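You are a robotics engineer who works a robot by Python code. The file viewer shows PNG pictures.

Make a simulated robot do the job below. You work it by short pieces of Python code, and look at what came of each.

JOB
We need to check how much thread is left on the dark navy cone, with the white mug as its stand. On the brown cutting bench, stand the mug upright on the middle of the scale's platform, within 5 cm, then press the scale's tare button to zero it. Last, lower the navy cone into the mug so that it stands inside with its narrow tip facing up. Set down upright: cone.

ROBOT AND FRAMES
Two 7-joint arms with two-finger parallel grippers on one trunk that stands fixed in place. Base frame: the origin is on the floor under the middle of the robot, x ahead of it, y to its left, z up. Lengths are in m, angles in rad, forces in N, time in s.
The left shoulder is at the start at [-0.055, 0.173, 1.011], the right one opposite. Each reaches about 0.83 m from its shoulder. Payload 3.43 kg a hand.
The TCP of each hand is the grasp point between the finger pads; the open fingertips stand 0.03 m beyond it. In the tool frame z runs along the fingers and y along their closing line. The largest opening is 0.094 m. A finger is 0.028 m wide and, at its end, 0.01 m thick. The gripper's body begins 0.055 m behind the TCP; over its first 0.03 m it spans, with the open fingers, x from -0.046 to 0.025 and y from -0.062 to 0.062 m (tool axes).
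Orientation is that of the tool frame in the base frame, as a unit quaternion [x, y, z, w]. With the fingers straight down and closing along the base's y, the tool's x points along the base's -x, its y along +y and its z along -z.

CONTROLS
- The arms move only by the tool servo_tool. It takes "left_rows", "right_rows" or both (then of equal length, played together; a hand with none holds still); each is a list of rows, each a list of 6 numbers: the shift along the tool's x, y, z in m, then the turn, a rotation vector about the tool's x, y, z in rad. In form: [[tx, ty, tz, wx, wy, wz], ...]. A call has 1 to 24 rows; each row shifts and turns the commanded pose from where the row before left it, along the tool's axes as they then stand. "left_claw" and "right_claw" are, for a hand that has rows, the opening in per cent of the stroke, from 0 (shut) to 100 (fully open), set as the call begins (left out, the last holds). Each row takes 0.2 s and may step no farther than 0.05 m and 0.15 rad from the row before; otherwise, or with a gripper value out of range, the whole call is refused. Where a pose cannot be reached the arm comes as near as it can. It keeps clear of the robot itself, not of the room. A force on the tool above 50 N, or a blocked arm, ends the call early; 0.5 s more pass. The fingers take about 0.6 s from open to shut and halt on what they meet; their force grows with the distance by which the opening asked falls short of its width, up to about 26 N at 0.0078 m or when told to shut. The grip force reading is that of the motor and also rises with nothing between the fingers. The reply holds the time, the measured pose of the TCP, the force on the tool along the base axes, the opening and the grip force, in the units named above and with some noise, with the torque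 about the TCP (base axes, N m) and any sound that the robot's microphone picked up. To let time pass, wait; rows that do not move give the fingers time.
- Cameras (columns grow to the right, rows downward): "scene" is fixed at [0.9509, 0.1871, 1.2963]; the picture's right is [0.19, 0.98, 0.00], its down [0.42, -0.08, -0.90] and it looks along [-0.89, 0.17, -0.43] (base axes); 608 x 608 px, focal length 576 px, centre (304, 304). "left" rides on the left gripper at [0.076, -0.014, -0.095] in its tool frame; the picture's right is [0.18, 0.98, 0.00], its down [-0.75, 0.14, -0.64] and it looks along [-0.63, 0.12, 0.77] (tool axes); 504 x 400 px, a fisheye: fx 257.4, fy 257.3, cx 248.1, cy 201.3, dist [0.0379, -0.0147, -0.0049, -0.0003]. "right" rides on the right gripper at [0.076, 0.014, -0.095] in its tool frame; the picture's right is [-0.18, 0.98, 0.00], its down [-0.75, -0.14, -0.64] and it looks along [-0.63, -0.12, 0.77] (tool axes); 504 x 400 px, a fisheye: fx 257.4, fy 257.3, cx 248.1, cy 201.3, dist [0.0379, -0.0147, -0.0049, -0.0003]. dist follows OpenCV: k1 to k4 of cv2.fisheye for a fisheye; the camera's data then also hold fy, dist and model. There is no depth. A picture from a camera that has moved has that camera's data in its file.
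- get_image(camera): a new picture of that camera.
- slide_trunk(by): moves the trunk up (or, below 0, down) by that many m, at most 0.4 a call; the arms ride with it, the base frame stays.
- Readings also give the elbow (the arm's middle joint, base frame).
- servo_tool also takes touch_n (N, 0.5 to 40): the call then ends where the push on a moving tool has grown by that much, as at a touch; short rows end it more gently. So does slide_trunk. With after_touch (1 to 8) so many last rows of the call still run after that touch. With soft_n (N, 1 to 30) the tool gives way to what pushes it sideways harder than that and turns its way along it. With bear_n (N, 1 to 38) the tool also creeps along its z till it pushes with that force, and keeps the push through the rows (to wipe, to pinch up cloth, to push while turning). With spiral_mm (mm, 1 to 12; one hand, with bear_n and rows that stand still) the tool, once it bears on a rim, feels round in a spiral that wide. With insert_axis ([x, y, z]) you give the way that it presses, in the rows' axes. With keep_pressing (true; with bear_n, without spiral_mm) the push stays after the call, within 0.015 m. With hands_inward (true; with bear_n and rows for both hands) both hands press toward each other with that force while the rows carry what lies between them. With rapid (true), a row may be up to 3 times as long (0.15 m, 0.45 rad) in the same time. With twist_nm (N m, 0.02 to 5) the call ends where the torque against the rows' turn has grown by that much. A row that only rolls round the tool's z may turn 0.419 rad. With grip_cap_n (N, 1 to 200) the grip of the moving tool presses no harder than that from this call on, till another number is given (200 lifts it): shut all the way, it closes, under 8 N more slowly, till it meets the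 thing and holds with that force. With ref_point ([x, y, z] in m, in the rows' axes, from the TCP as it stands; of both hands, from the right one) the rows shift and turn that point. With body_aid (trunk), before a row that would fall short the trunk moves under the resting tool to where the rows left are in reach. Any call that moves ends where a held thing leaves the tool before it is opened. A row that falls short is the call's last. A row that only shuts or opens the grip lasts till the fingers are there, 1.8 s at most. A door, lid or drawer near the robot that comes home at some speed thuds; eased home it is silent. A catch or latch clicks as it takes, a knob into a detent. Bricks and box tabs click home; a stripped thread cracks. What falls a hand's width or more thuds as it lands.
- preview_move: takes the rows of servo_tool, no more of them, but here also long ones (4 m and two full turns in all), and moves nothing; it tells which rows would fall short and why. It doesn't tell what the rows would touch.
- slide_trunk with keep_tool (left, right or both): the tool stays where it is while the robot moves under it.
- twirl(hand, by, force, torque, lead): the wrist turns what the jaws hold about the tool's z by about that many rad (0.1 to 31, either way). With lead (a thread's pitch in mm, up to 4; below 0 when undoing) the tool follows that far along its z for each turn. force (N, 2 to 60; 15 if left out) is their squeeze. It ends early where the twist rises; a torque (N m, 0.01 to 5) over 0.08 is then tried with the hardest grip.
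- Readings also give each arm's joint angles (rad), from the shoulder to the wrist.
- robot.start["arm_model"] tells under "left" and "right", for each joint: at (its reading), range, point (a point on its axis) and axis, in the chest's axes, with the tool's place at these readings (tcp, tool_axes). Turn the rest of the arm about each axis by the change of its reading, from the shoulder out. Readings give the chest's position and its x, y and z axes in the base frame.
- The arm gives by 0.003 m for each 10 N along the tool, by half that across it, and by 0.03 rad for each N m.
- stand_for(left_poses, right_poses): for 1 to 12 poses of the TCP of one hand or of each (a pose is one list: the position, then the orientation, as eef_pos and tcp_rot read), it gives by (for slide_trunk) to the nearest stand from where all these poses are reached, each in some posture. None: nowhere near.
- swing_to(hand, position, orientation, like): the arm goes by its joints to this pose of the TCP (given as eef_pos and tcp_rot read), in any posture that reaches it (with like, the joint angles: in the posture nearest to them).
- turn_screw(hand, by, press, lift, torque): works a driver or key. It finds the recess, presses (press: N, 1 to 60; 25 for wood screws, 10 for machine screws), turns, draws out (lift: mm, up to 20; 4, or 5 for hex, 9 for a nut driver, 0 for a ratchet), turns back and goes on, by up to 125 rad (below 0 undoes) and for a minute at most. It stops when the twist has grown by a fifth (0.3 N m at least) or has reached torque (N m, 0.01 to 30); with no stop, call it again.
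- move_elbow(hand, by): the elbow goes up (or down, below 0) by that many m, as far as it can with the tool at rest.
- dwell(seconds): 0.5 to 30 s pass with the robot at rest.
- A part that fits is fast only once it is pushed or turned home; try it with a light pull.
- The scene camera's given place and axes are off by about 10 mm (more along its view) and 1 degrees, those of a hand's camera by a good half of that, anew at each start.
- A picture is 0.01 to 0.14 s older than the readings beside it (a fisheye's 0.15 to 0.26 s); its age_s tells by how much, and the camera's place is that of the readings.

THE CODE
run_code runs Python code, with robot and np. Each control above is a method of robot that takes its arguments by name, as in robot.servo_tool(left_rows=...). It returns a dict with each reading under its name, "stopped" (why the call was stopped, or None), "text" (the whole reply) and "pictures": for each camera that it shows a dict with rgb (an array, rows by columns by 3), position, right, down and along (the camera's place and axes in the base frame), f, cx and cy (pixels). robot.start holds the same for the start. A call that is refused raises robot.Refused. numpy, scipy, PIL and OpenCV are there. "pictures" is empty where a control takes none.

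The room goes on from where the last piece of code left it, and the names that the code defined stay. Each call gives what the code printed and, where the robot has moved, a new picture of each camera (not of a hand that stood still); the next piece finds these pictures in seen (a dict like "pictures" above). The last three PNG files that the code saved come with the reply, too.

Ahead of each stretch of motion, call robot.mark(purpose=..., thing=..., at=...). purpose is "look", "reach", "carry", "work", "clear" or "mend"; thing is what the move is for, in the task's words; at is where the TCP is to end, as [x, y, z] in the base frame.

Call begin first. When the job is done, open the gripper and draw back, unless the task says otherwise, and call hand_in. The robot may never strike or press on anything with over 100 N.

Request:
begin()

```text
The code runs in /workdir/runs/start0.
t: 0.0
left_eef_pos: [0.2948, 0.3111, 1.1454]
left_tcp_rot: [0.0, 1.0, 0.0, 0.001]
left_contact_force: [0.4, -0.2, -0.3]
left_wrist_torque: [0.0, 0.0, 0.01]
left_finger_gap: 0.0942
left_gripper_force: 0.1
left_joint angles: [0.07, -0.072, 0.068, 1.475, -0.342, 1.59, -0.058]
left_elbow: [-0.0016, 0.2834, 1.3123]
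right_eef_pos: [0.2942, 0.0398, 1.145]
right_tcp_rot: [0.0, 1.0, 0.0, 0.0]
right_contact_force: [-0.1, -0.5, 0.9]
right_wrist_torque: [-0.01, -0.02, 0.01]
right_finger_gap: 0.0939
right_gripper_force: 0.0
right_joint angles: [-0.686, 0.368, 0.215, 1.332, -0.403, 1.637, 0.88]
right_elbow: [0.099, -0.1772, 1.2959]
trunk travel left (down, up): [-0.287, 0.049]
chest position: [-0.0836, -0.0006, 1.0153]
chest axes: [[0.9906, 0.0004, -0.1368], [-0.0004, 1.0, 0.0], [0.1368, 0.0001, 0.9906]]
at 0 s; pictures: scene, right, left
```

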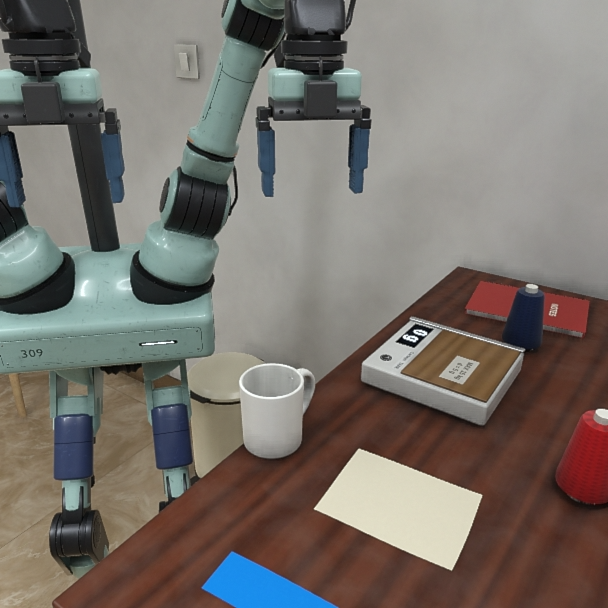

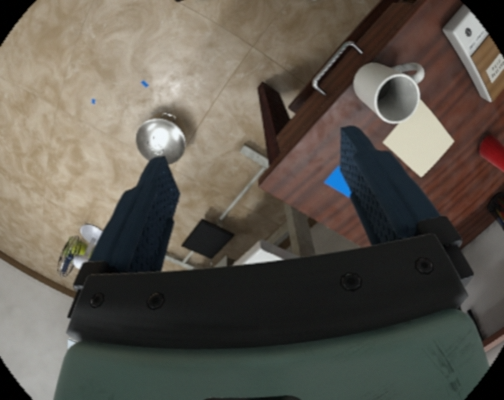

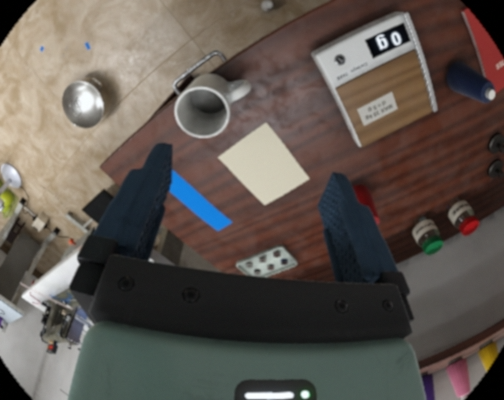

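```python
from PIL import Image
import cv2
S=robot.start
print(S.keys())
for k,p in S['pictures'].items():
    print(k,{a:b for a,b in p.items() if a!='rgb'})
print(S['arm_model'])
def up(rgb,box,s,name):
    im=Image.fromarray(rgb).crop(box); im=im.resize((int(im.width*s),int(im.height*s)),Image.BICUBIC); im.save(name)
up(S['pictures']['scene']['rgb'],(340,260,608,440),4,'a.png')
up(S['pictures']['left']['rgb'],(290,0,504,160),5,'b.png')
up(S['pictures']['scene']['rgb'],(210,340,350,480),6,'c.png')
```

```text
dict_keys(['stopped', 'text', 't', 'left_eef_pos', 'left_tcp_rot', 'left_contact_force', 'left_wrist_torque', 'left_finger_gap', 'left_gripper_force', 'left_joint angles', 'left_elbow', 'right_eef_pos', 'right_tcp_rot', 'right_contact_force', 'right_wrist_torque', 'right_finger_gap', 'right_gripper_force', 'right_joint angles', 'right_elbow', 'trunk travel left (down, up)', 'chest position', 'chest axes', 'pictures', 'arm_model'])
scene {'position': array([0.9509, 0.1871, 1.2963]), 'right': array([0.1863, 0.9825, 0.    ]), 'down': array([ 0.4228, -0.0801, -0.9027]), 'along': array([-0.8869,  0.1681, -0.4303]), 'f': 576.0, 'cx': 304.0, 'cy': 304.0, 'age_s': 0.105}
right {'position': array([0.2191, 0.0551, 1.2395]), 'right': array([0.1829, 0.9831, 0.    ]), 'down': array([ 0.7536, -0.1403,  0.6422]), 'along': array([ 0.6315, -0.1174, -0.7665]), 'f': 257.4, 'cx': 248.1, 'cy': 201.3, 'fy': 257.3, 'dist': array([ 0.0379, -0.0147, -0.0049, -0.0003]), 'model': 'fisheye', 'age_s': 0.182}
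left {'position': array([0.2176, 0.2963, 1.2402]), 'right': array([-1.844e-01,  9.828e-01, -2.000e-04]), 'down': array([0.753 , 0.1414, 0.6426]), 'along': array([ 0.6316,  0.1183, -0.7662]), 'f': 257.4, 'cx': 248.1, 'cy': 201.3, 'fy': 257.3, 'dist': array([ 0.0379, -0.0147, -0.0049, -0.0003]), 'model': 'fisheye', 'age_s': 0.239}
{'left': {'at': [0.06929, -0.07173, 0.06842, 1.4755, -0.34174, 1.59034, -0.0569], 'range': [[-2.25147, 2.25147], [-1.46608, 2.05949], [-2.56563, 2.56563], [0.03491, 2.56563], [-2.86234, 2.86234], [-2.00713, 2.00713], [-3.00197, 3.00197]], 'point': [[0.03, 0.1192, -0.1485], [0.03, 0.1734, 0.0], [0.0231, 0.2061, 0.0908], [0.0424, 0.2831, 0.305], [0.1304, 0.3004, 0.3528], [0.3299, 0.312, 0.3843], [0.3395, 0.312, 0.315]], 'axis': [[0.0, 0.3429, 0.9394], [-0.0693, 0.9371, -0.3421], [0.0715, -0.3374, -0.9387], [-0.0012, 0.941, -0.3383], [-0.9861, -0.0573, -0.1559], [-0.0568, 0.9984, -0.0078], [-0.1368, -0.0001, 0.9906]], 'slides': [False, False, False, False, False, False, False], 'tcp': [0.358, 0.312, 0.1813], 'tool_axes': [[-0.9906, -0.0005, -0.1368], [-0.0005, 1.0, 0.0], [0.1368, 0.0001, -0.9906]]}, 'right': {'at': [-0.68626, 0.36757, 0.21398, 1.33116, -0.40282, 1.63747, 0.87965], 'range': [[-2.25147, 2.25147], [-1.46608, 2.05949], [-2.56563, 2.56563], [0.03491, 2.56563], [-2.86234, 2.86234], [-2.00713, 2.00713], [-3.00197, 3.00197]], 'point': [[0.03, -0.1192, -0.1485], [0.03, -0.1734, 0.0], [0.0569, -0.1837, 0.0923], [0.1399, -0.1786, 0.3051], [0.2038, -0.1159, 0.3533], [0.3294, 0.0397, 0.3843], [0.339, 0.0397, 0.315]], 'axis': [[0.0, 0.3429, -0.9394], [-0.6336, 0.7268, 0.2653], [0.2781, -0.1061, 0.9547], [-0.7725, 0.566, 0.2879], [0.6206, 0.769, 0.1533], [-0.7634, 0.6372, -0.1057], [0.1372, 0.0001, -0.9906]], 'slides': [False, False, False, False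, False, False, False], 'tcp': [0.3575, 0.0397, 0.1812], 'tool_axes': [[-0.9906, -0.0003, -0.1372], [-0.0003, 1.0, 0.0], [0.1372, 0.0001, -0.9906]]}}
at 0 s; pictures: a.png, b.png, c.png
```

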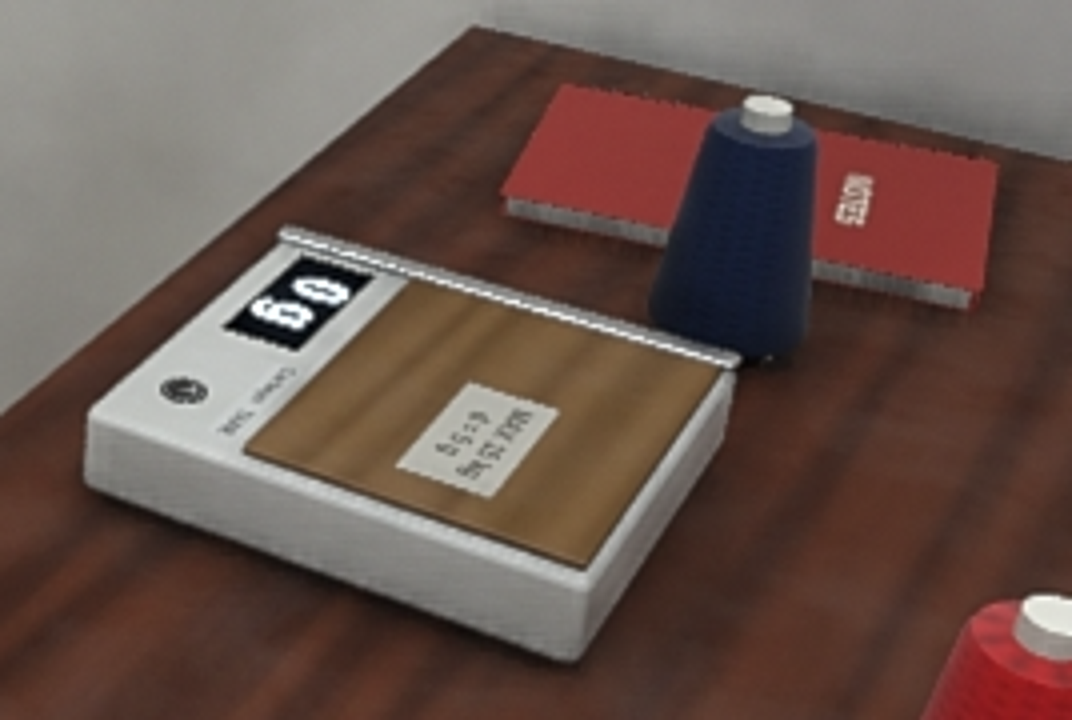

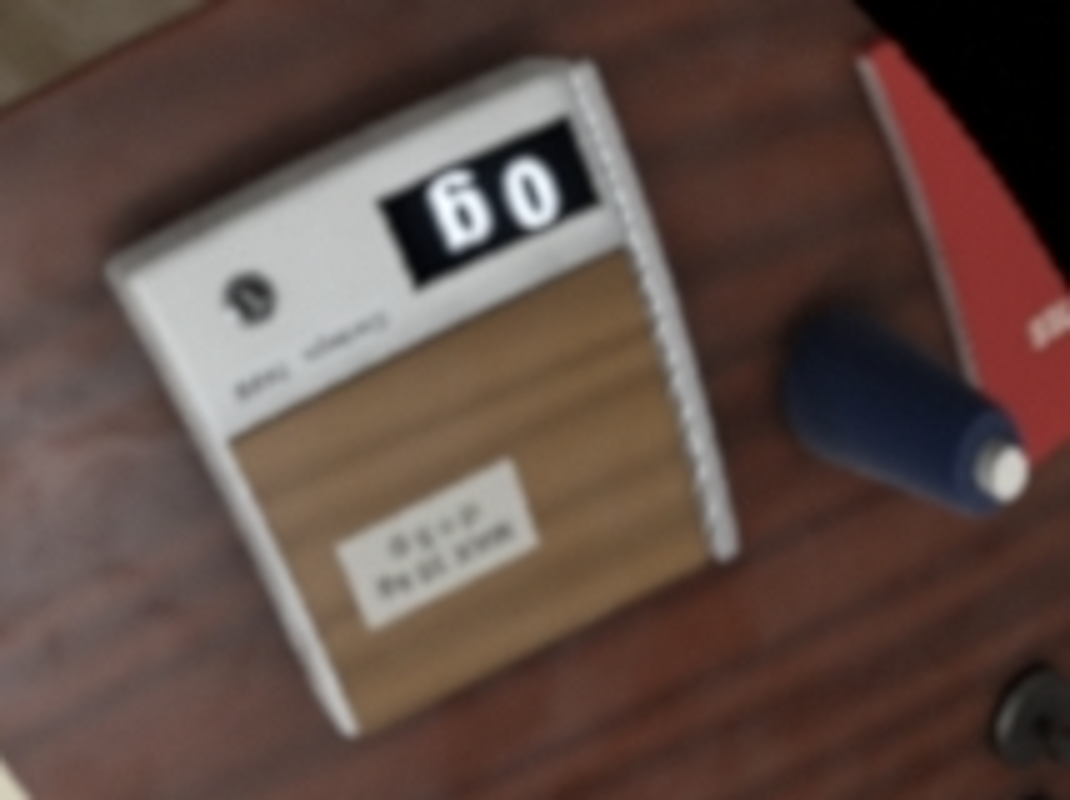

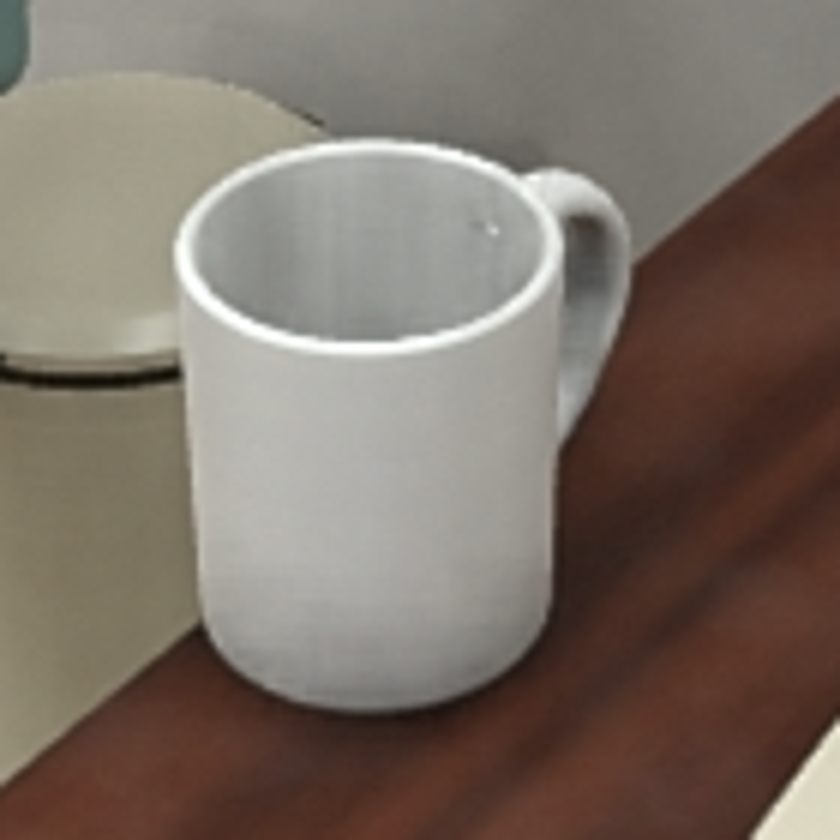

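```python
from scipy.spatial.transform import Rotation as R
def ray(p,u,v):
    if p.get('model')=='fisheye':
        K=np.array([[p['f'],0,p['cx']],[0,p['fy'],p['cy']],[0,0,1]])
        x,y=cv2.fisheye.undistortPoints(np.array([[[u,v]]],float),K,np.array(p['dist']))[0,0]
    else:
        x,y=(u-p['cx'])/p['f'],(v-p['cy'])/p['f']
    d=x*np.array(p['right'])+y*np.array(p['down'])+np.array(p['along'])
    return np.array(p['position']),d/np.linalg.norm(d)
def proj(p,X):
    X=np.atleast_2d(X)-p['position']
    c=np.stack([X@p['right'],X@p['down'],X@p['along']],1)
    if p.get('model')=='fisheye':
        r=np.hypot(c[:,0],c[:,1]); th=np.arctan2(r,c[:,2]); k=p['dist']
        td=th*(1+k[0]*th**2+k[1]*th**4+k[2]*th**6+k[3]*th**8)
        return np.stack([p['cx']+p['f']*td*c[:,0]/r,p['cy']+p['fy']*td*c[:,1]/r],1)
    return np.stack([p['cx']+p['f']*c[:,0]/c[:,2],p['cy']+p['f']*c[:,1]/c[:,2]],1)
def tri(*obs):
    A=np.zeros((3,3));b=np.zeros(3);rs=[]
    for p,u,v in obs:
        o,d=ray(p,u,v);M=np.eye(3)-np.outer(d,d);A+=M;b+=M@o;rs.append((o,M))
    X=np.linalg.solve(A,b)
    return X.round(4),[round(float(np.linalg.norm(M@(X-o))),4) for o,M in rs]
def onz(p,u,v,z):
    o,d=ray(p,u,v);return o+d*(z-o[2])/d[2]
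P0=S['pictures'];sc,L0,R0=P0['scene'],P0['left'],P0['right']
a=lambda x,y:(sc,340+x/4-.5,260+y/4-.5)
b=lambda x,y:(L0,290+x/5-.5,y/5-.5)
print('button',tri(a(184,390),b(251,298)))
print('cone top',tri(a(768,105),b(1005,470)))
print('plat corner near btn',tri(a(245,451),b(231,440)))
print('plat corner near disp',tri(a(412,281),b(622,248)))
print('plat corner3',tri(a(586,567),b(360,732)))
print('plat corner4',tri(a(724,369),b(708,560)))
print('label',tri(a(396,465),b(336,546)),tri(a(470,382),b(511,457)),tri(a(560,408),b(540,546)),tri(a(491,498),b(369,632)))
print('paper',tri((sc,360,449),(L0,266,123)),tri((sc,314,509),(L0,218,157),(R0,383,142)),tri((sc,452,570),(L0,265,205),(R0,422,177)),tri((sc,482,495),(L0,310,179),(R0,454,141)))
print('mug',tri((sc,271.5,380.5),(L0,202,112),(R0,397,99)))
up(L0['rgb'],(150,40,280,160),7,'a.png')
up(R0['rgb'],(330,0,504,160),6,'b.png')
up(L0['rgb'],(0,0,504,400),2.2,'c.png')
```

```text
button (array([0.243 , 0.442 , 0.8531]), [0.0034, 0.0034])
cone top (array([0.1825, 0.7026, 0.9187]), [0.0056, 0.0056])
plat corner near btn (array([0.2879, 0.4501, 0.853 ]), [0.0035, 0.0035])
plat corner near disp (array([0.1824, 0.5578, 0.855 ]), [0.0039, 0.0039])
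plat corner3 (array([0.3759, 0.5364, 0.8513]), [0.0046, 0.0046])
plat corner4 (array([0.2702, 0.6455, 0.8536]), [0.0047, 0.0047])
label (array([0.3114, 0.4966, 0.8557]), [0.0042, 0.0042]) (array([0.2634, 0.5459, 0.8557]), [0.0043, 0.0043]) (array([0.2886, 0.5698, 0.8567]), [0.0041, 0.0041]) (array([0.3372, 0.5205, 0.8555]), [0.0042, 0.0042])
paper (array([0.3881, 0.3636, 0.8106]), [0.0032, 0.0032]) (array([0.4741, 0.2861, 0.8065]), [0.003, 0.0015, 0.0025]) (array([0.5791, 0.4052, 0.8061]), [0.0035, 0.0028, 0.0012]) (array([0.49  , 0.4813, 0.8059]), [0.0043, 0.0027, 0.0034])
mug (array([0.3489, 0.2566, 0.9005]), [0.004, 0.0019, 0.0042])
at 0 s; pictures: a.png, b.png, c.png
```

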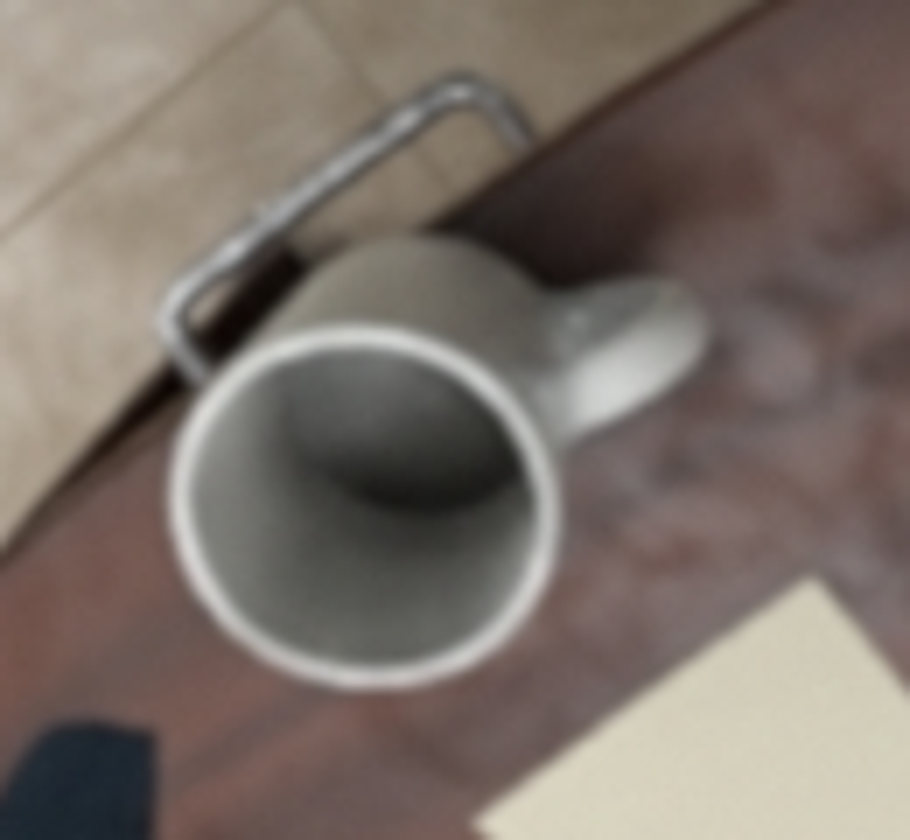

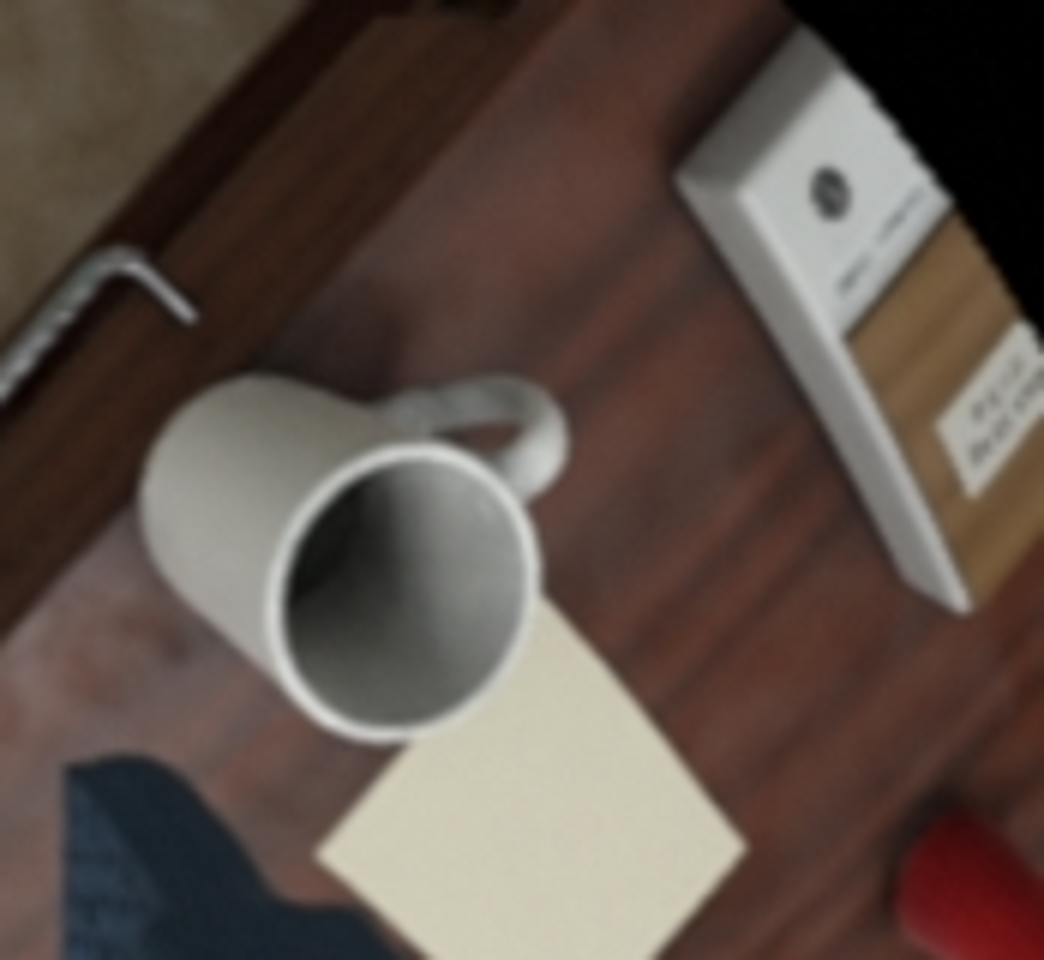

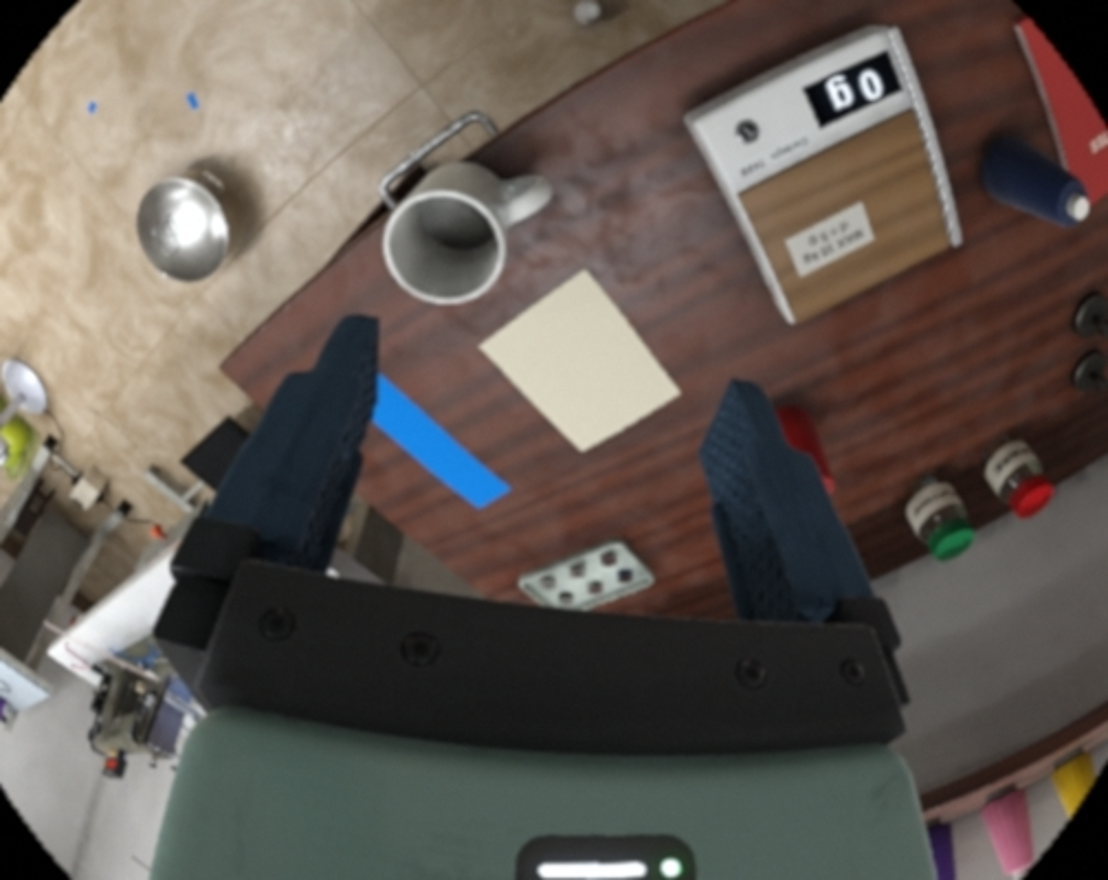

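```python
c=lambda x,y:(sc,210+x/6-.5,340+y/6-.5)
l=lambda x,y:(L0,150+x/7-.5,40+y/7-.5)
r=lambda x,y:(R0,330+x/6-.5,y/6-.5)
def circ(pts):
    pts=np.array(pts);A=np.c_[2*pts[:,:2],np.ones(len(pts))];s=np.linalg.lstsq(A,(pts[:,:2]**2).sum(1),rcond=None)[0]
    return s[:2].round(4),round(float(2*np.sqrt(s[2]+s[0]**2+s[1]**2)),4)
rim_s=[c(174,255),c(370,139),c(565,240),c(370,355),c(230,322),c(520,310),c(240,172),c(500,165)]
rim_l=[l(168,505),l(365,324),l(560,515),l(370,692),l(225,635),l(510,632),l(222,378),l(497,375)]
rim_r=[r(266,615),r(420,441),r(542,580),r(385,745),r(300,706),r(485,698),r(310,497),r(510,480)]
for z in (.895,.9,.905):
    print(z,[circ([onz(*o,z) for o in rr]) for rr in (rim_s,rim_l,rim_r)])
print('handle',onz(*l(700,320),.87),onz(*l(570,415),.89),onz(*l(640,375),.89))
for y in (-.052,.052):
    print(proj(sc,[.2948,.3111+y,1.1154]),proj(sc,[.2942,.0398+y,1.115]))
up(sc['rgb'],(240,90,390,210),7,'a.png')
up(sc['rgb'],(0,90,150,220),7,'b.png')
up(sc['rgb'],(490,275,560,360),11,'c.png')
```

```text
0.895 [(array([0.3355, 0.2615]), 0.0821), (array([0.3549, 0.2545]), 0.0803), (array([0.3489, 0.2564]), 0.0809)]
0.9 [(array([0.3431, 0.2605]), 0.0811), (array([0.3529, 0.2552]), 0.0791), (array([0.347 , 0.2535]), 0.0797)]
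0.905 [(array([0.3508, 0.2596]), 0.08), (array([0.3509, 0.2558]), 0.078), (array([0.3451, 0.2505]), 0.0785)]
handle [0.31009369 0.31559433 0.87      ] [0.32890246 0.29295925 0.89      ] [0.31829863 0.30513737 0.89      ]
[[259.8539487  201.23159261]] [[ 11.69444476 213.9354925 ]]
[[346.35555809 196.8770643 ]] [[110.95550765 208.93291157]]
at 0 s; pictures: a.png, b.png, c.png
```

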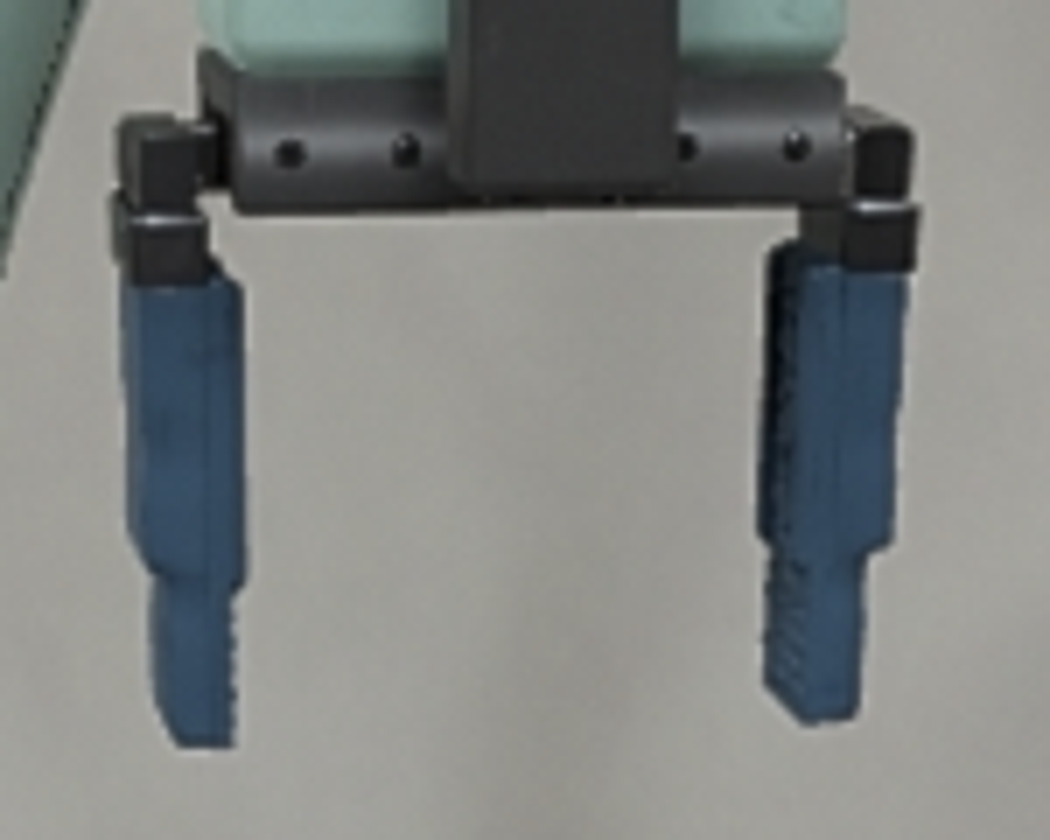

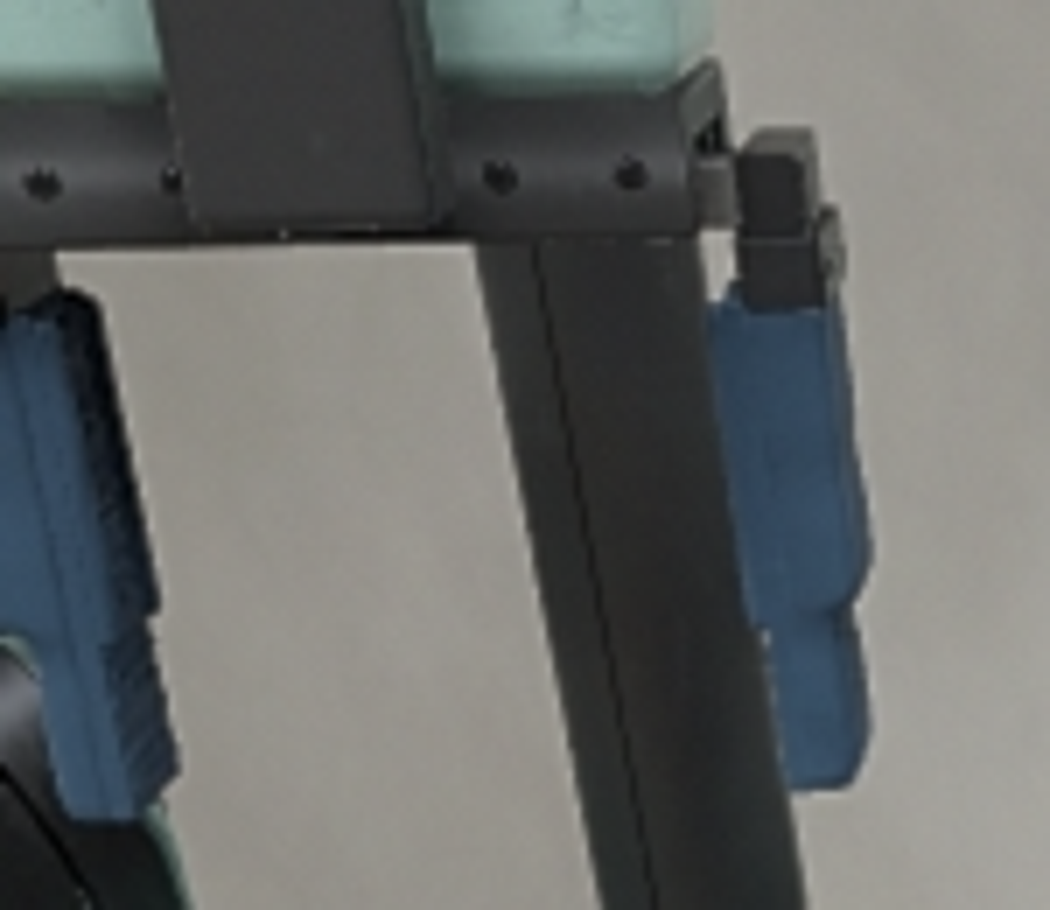

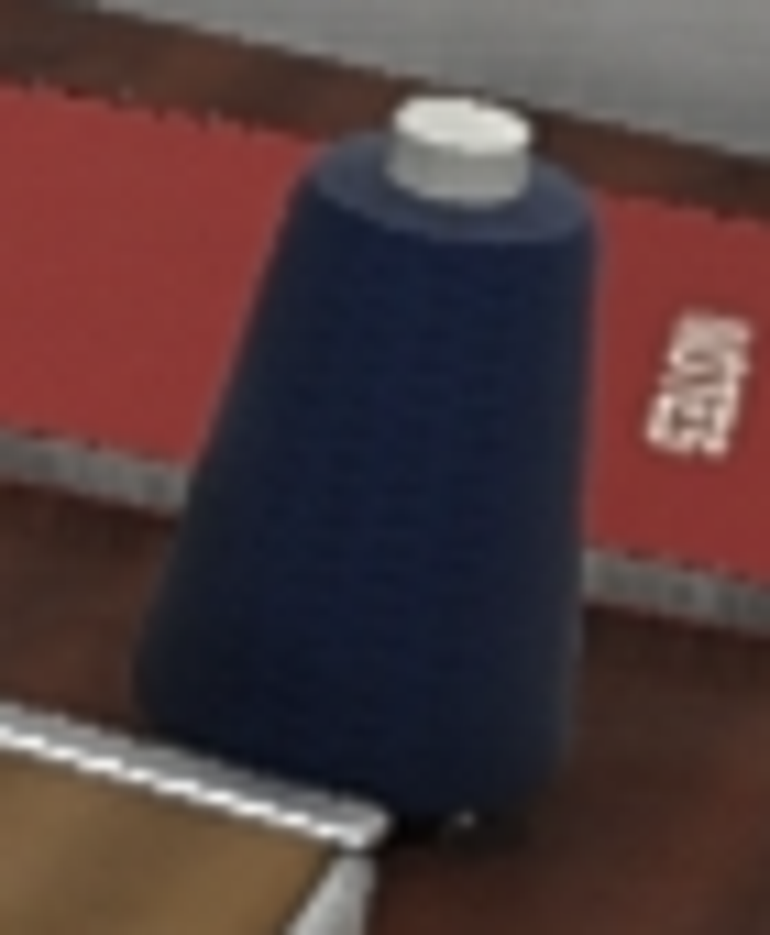

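```python
from scipy.optimize import least_squares
def adj(p,x):
    # x: 6 params in camera axes
    M=np.stack([p['right'],p['down'],p['along']],1)
    q=dict(p);M2=M@R.from_rotvec(x[3:]).as_matrix()
    q['position']=p['position']+M@x[:3];q['right'],q['down'],q['along']=M2.T
    return q
sc['cam']=0;L0['cam']=1;R0['cam']=2
tracks={
'button':[a(184,390),b(251,298),r(830,193)],
'conetop':[(sc,490+462/11-.5,275+124/11-.5),b(1005,470)],
'p1':[a(245,451),b(231,440),r(846,342)],
'p2':[a(412,281),b(622,248)],
'p3':[a(586,567),b(360,732)],
'l1':[a(396,465),b(336,546),r(936,424)],
'l2':[a(470,382),b(511,457)],
'l3':[a(560,408),b(540,546)],
'l4':[a(491,498),b(369,632),r(973,497)],
'pa1':[(sc,360,449),l(812,576)],
'pa2':[(sc,314,509),l(472,822),r(314,853)],
'pa3':[(sc,452,570),(L0,265,205),(R0,422,177)],
'pa4':[(sc,482,495),(L0,309.5,178.5),r(748,847)],
'mug':[c(370,245),l(364,508),r(404,593)],
'corner':[(sc,53,602),(L0,99.5,167),(R0,258,182)],
}
known=[((.2948,.3111-.052,1.1154),(sc,267.4,193.8)),((.2948,.3111+.052,1.1154),(sc,355.5,190)),((.2942,.0398-.052,1.115),(sc,16.6,203.5)),((.2942,.0398+.052,1.115),(sc,118,199.5))]
flat=[['pa1','pa2','pa3','pa4','corner'],['l1','l2','l3','l4','p1','p2','p3']]
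fixz={}
def bundle():
    names=list(tracks);X0=np.array([tri(*tracks[n])[0] for n in names])
    sig=np.array([[.007,.007,.012,.012,.012,.012],[.004,.004,.006,.007,.007,.007],[.004,.004,.006,.007,.007,.007]])
    def f(x):
        C=x[:18].reshape(3,6);X=x[18:].reshape(-1,3);res=list((C/sig).ravel())
        for n,Xi in zip(names,X):
            for p,u,v in tracks[n]:
                res+=list((proj(adj(p,C[p['cam']]),Xi)[0]-[u,v])/.7)
        for Xi,(p,u,v) in known:
            res+=list((proj(adj(p,C[p['cam']]),np.array(Xi))[0]-[u,v])/1.5)
        for g in flat:
            z=np.array([X[names.index(n),2] for n in g]);res+=list((z-z.mean())/.0007)
        for n,z in fixz.items(): res.append((X[names.index(n),2]-z)/.001)
        return np.array(res)
    s=least_squares(f,np.r_[np.zeros(18),X0.ravel()],loss='soft_l1',f_scale=2,x_scale=.01)
    C=s.x[:18].reshape(3,6);X=s.x[18:].reshape(-1,3)
    sd=np.sqrt(np.diag(np.linalg.inv(s.jac.T@s.jac)))[18:].reshape(-1,3)
    print('cost',s.cost,len(s.fun));print(C.round(4))
    for n,Xi,d in zip(names,X,sd):print(n,Xi.round(4),d.round(4),[round(float(np.linalg.norm(proj(adj(p,C[p['cam']]),Xi)[0]-[u,v])),1) for p,u,v in tracks[n]])
    return C,dict(zip(names,X))
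C,X=bundle()
A=lambda p:adj(p,C[p['cam']])
z=X['mug'][2]
print([circ([onz(A(o[0]),o[1],o[2],z) for o in rr]) for rr in (rim_s,rim_l,rim_r)])
for o,zz in ((l(700,320),.87),(l(570,415),.89),(l(640,375),.89)):
    h=onz(A(o[0]),o[1],o[2],zz)-X['mug'];print(h,np.degrees(np.arctan2(h[1],h[0])))
def overlay(p,box,s,circs,name,pts=()):
    im=np.array(Image.fromarray(p['rgb']).crop(box).resize((int((box[2]-box[0])*s),int((box[3]-box[1])*s)),Image.BICUBIC))
    t=np.linspace(0,2*np.pi,48)
    for cx,cy,z,rad in circs:
        uv=proj(A(p),np.c_[cx+rad*np.cos(t),cy+rad*np.sin(t),z+0*t])
        for q in ((uv+.5-box[:2])*s):cv2.circle(im,tuple(int(k) for k in q),1,(0,255,0),-1)
    for P in pts:
        q=(proj(A(p),np.array(P))[0]+.5-box[:2])*s;cv2.circle(im,tuple(int(k) for k in q),3,(255,255,0),-1)
    Image.fromarray(im).save(name)
ct=X['conetop'];tz=X['pa1'][2]
cc=[(*ct,.009),(*ct[:2],ct[2]-.01,.0195),(*ct[:2],tz+.008,.031)]
overlay(sc,(490,275,560,360),11,cc,'a.png');overlay(L0,(430,45,504,115),11,cc,'b.png')
m=X['mug'];overlay(sc,(210,340,350,480),6,[(*m,.04),(*m[:2],tz,.04)],'c.png')
```

```text
cost 18.717265307607143 116
[[-0.0098  0.002   0.006  -0.0095  0.0009 -0.0022]
 [-0.0016 -0.003  -0.0038  0.002  -0.0016 -0.0063]
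 [-0.0001  0.0033  0.0012  0.0004 -0.0044 -0.0075]]
button [0.2381 0.438  0.8408] [0.0041 0.0029 0.0033] [0.1, 0.2, 0.4]
conetop [0.1755 0.7006 0.9089] [0.0051 0.0053 0.0032] [0.2, 0.2]
p1 [0.2846 0.4453 0.8437] [0.0039 0.0028 0.0031] [0.7, 0.6, 0.4]
p2 [0.1761 0.5549 0.844 ] [0.0048 0.004  0.0032] [0.7, 0.4]
p3 [0.373  0.5321 0.8438] [0.0037 0.0035 0.0031] [0.5, 0.7]
l1 [0.3072 0.4931 0.8445] [0.0038 0.0032 0.0031] [0.5, 0.3, 0.3]
l2 [0.258  0.5432 0.8444] [0.0042 0.0037 0.0032] [0.2, 0.2]
l3 [0.283  0.5675 0.8447] [0.0042 0.0039 0.0032] [0.7, 0.7]
l4 [0.3323 0.5175 0.8445] [0.0038 0.0034 0.0031] [0.4, 0.8, 0.6]
pa1 [0.3852 0.358  0.8001] [0.0036 0.0023 0.0034] [0.6, 0.9]
pa2 [0.4749 0.2797 0.8005] [0.0031 0.0019 0.0033] [0.4, 0.4, 0.5]
pa3 [0.5787 0.3998 0.8005] [0.0031 0.0028 0.0034] [0.4, 0.2, 1.3]
pa4 [0.4888 0.4762 0.8002] [0.0034 0.0032 0.0034] [0.2, 0.0, 0.3]
mug [0.3495 0.251  0.8948] [0.0032 0.0015 0.0026] [0.2, 0.1, 0.2]
corner [0.5413 0.0145 0.7996] [0.0031 0.0022 0.0034] [0.3, 0.7, 1.9]
[(array([0.3484, 0.251 ]), 0.0795), (array([0.3509, 0.2505]), 0.0806), (array([0.3507, 0.253 ]), 0.0806)]
[-0.04394866  0.06049331 -0.02479054] 125.99857760458342
[-0.02494647  0.03799083 -0.00479054] 123.29068015888373
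[-0.03564054  0.05015826 -0.00479054] 125.39614220393182
at 0 s; pictures: a.png, b.png, c.png
```

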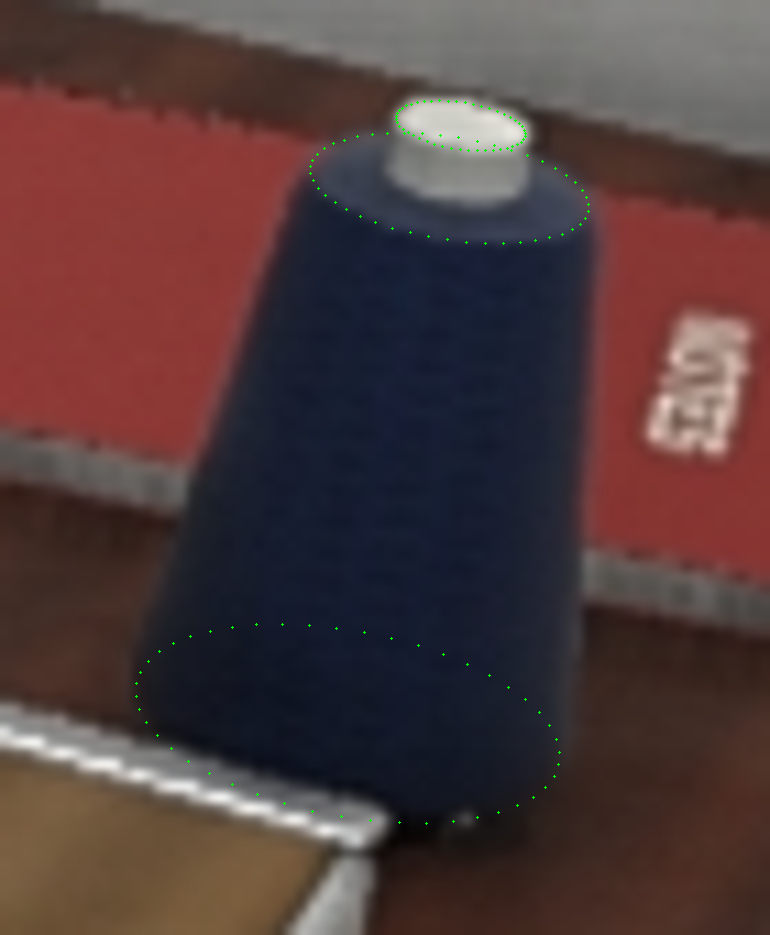

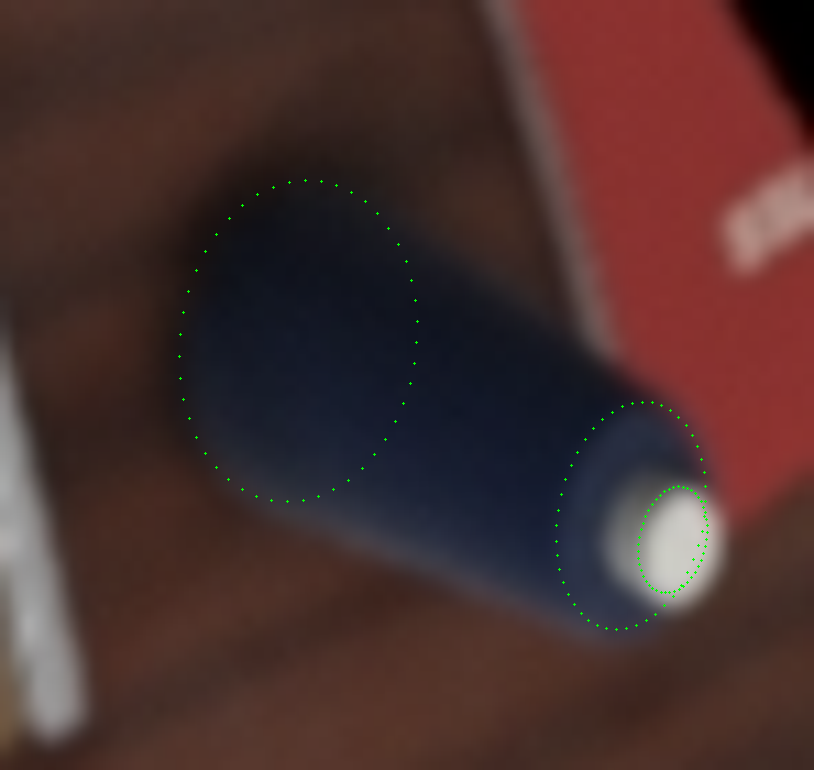

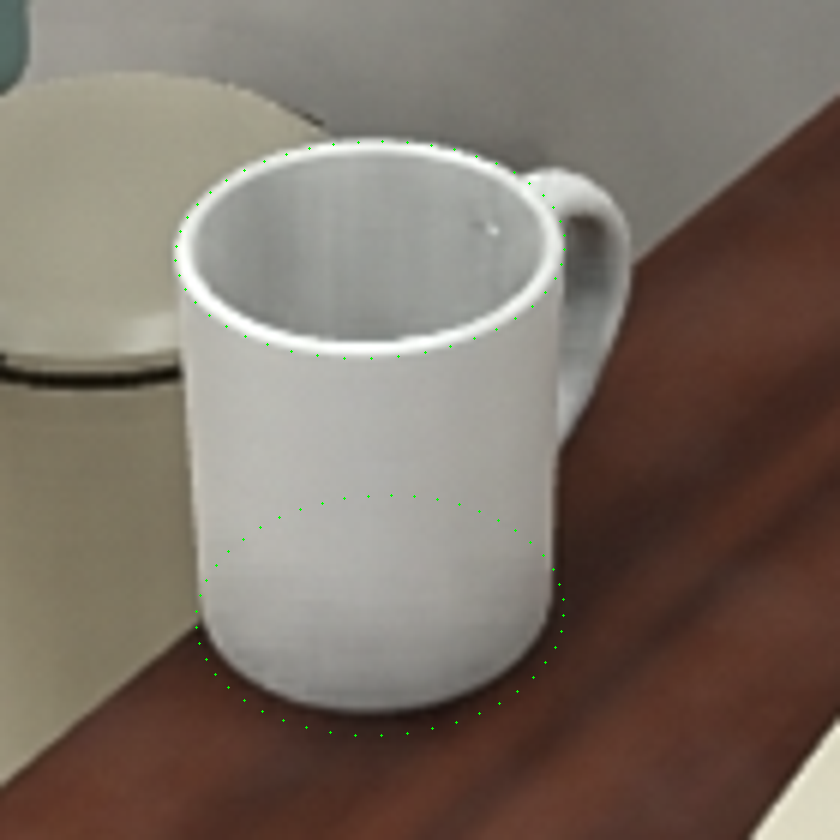

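```python
Rd=R.from_quat([0,1,0,0])
def Ry(deg):return R.from_euler('z',deg,degrees=True)*Rd
last=S
def cur():return np.array(last['left_eef_pos'],float),R.from_quat(last['left_tcp_rot'])
def mkrows(way,rot=None,step=.035,rstep=.11,n=None,ease=True,start=None):
    p0,r0=start or cur();r1=r0 if rot is None else rot
    pts=np.array([p0]+[np.array(w,float) for w in way])
    for _ in range(3):
        if len(pts)>2:
            q=[pts[0]]
            for i in range(len(pts)-1):
                if i>0:q.append(.75*pts[i]+.25*pts[i+1])
                if i<len(pts)-2:q.append(.25*pts[i]+.75*pts[i+1])
            pts=np.array(q+[pts[-1]])
    s=np.r_[0,np.cumsum(np.linalg.norm(np.diff(pts,axis=0),axis=1))]
    rv=(r0.inv()*r1).as_rotvec()
    k=1.3 if ease else 1
    if n is None:n=int(max(2,np.ceil(k*s[-1]/step),np.ceil(k*np.linalg.norm(rv)/rstep)))
    t=np.linspace(0,1,n+1)
    if ease:t=.4*t+.6*(3*t**2-2*t**3)
    rows=[];pp,rp=p0,r0
    for ti in t[1:]:
        p=np.array([np.interp(ti*s[-1],s,pts[:,j]) for j in range(3)]);rr=r0*R.from_rotvec(rv*ti)
        rows.append([float(v) for v in np.r_[rp.inv().apply(p-pp),(rp.inv()*rr).as_rotvec()]]);pp,rp=p,rr
    return rows
def show(o):
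    print({k:v for k,v in o.items() if k.startswith('left') or k in('stopped','t') or 'sound' in k})
def go(rows,**kw):
    global last
    last=robot.servo_tool(left_rows=rows,**kw);print(last['text']);return last
pose=lambda p,y:[*p,*Ry(y).as_quat()]
print(robot.stand_for(left_poses=[pose((.35,.251,.88),-50),pose((.2745,.5435,.925),-30),pose((.238,.438,.865),-20),pose((.1755,.70,.92),0),pose((.19,.68,1.08),0),pose((.2745,.5435,1.09),0)]))
rows=mkrows([(.345,.256,1.04),(.350,.251,.97)],Ry(-50))
print(len(rows),robot.preview_move(left_rows=rows)['text'])
robot.mark(purpose='reach',thing='white mug',at=[.350,.251,.882])
go(rows,left_claw=100)
```

```text
{'stopped': None, 'text': 'by: None', 'by': None, 'pictures': {}}
11 every row is in reach
t: 2.8
left_eef_pos: [0.351, 0.2534, 0.9704]
left_tcp_rot: [0.422, 0.907, 0.001, -0.003]
left_contact_force: [-0.3, 0.4, 0.7]
left_wrist_torque: [0.0, 0.01, 0.01]
left_finger_gap: 0.0942
left_gripper_force: 0.1
left_joint angles: [0.075, 0.171, 0.089, 1.785, -0.419, 1.084, -0.705]
left_elbow: [0.0752, 0.2831, 1.285]
right_eef_pos: [0.2942, 0.0398, 1.145]
right_tcp_rot: [0.0, 1.0, 0.0, 0.0]
right_contact_force: [1.1, -0.1, -0.2]
right_wrist_torque: [-0.05, 0.01, -0.02]
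right_finger_gap: 0.0939
right_gripper_force: 0.1
right_joint angles: [-0.686, 0.368, 0.215, 1.332, -0.403, 1.637, 0.88]
right_elbow: [0.099, -0.1772, 1.2959]
left joints allow a turn about the tool's z of: [2.269, -3.84]
trunk travel left (down, up): [-0.287, 0.049]
chest position: [-0.0836, -0.0006, 1.0153]
chest axes: [[0.9906, 0.0, -0.1368], [0.0, 1.0, 0.0], [0.1368, 0.0, 0.9906]]
at 3 s; pictures: scene, left
```

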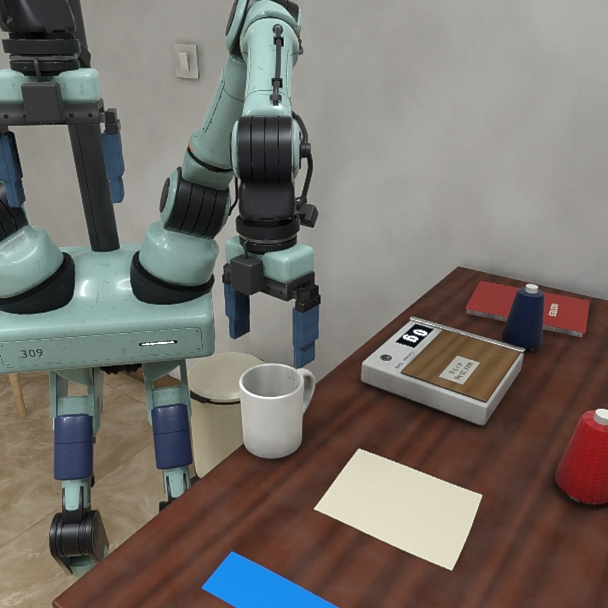

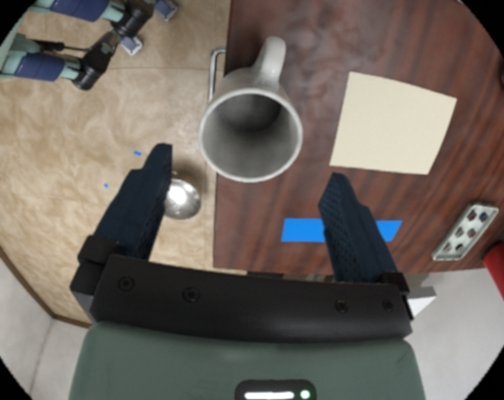

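```python
L1=seen['left'];L1['cam']=1;S1=seen['scene'];S1['cam']=0
overlay(L1,(180,25,330,195),6,[(*m,.04),(*m,.036),(*m[:2],.806,.034)],'a.png')
up(L1['rgb'],(200,50,480,290),4,'b.png')
up(S1['rgb'],(215,270,335,390),8,'c.png')
for nm,p in (('mug',(.35,.251,.88)),('plat',(.2745,.5435,.925)),('btn',(.238,.438,.865)),('cone',(.1755,.70,.92)),('cone_above',(.1755,.70,.97)),('cone_up',(.19,.68,1.08)),('cone_up2',(.22,.63,1.08)),('over',(.2745,.5435,1.09))):
    print(nm,[robot.stand_for(left_poses=[pose(p,y)])['by'] for y in (-30,0,30)])
```

```text
mug [0.0, 0.0, 0.0]
plat [0.0, 0.0, 0.0]
btn [0.0, 0.0, 0.0]
cone [0.0, 0.0, 0.0]
cone_above [None, None, None]
cone_up [None, None, None]
cone_up2 [None, None, None]
over [0.0, 0.0, 0.0]
at 3 s; pictures: scene, a.png, b.png, c.png
```

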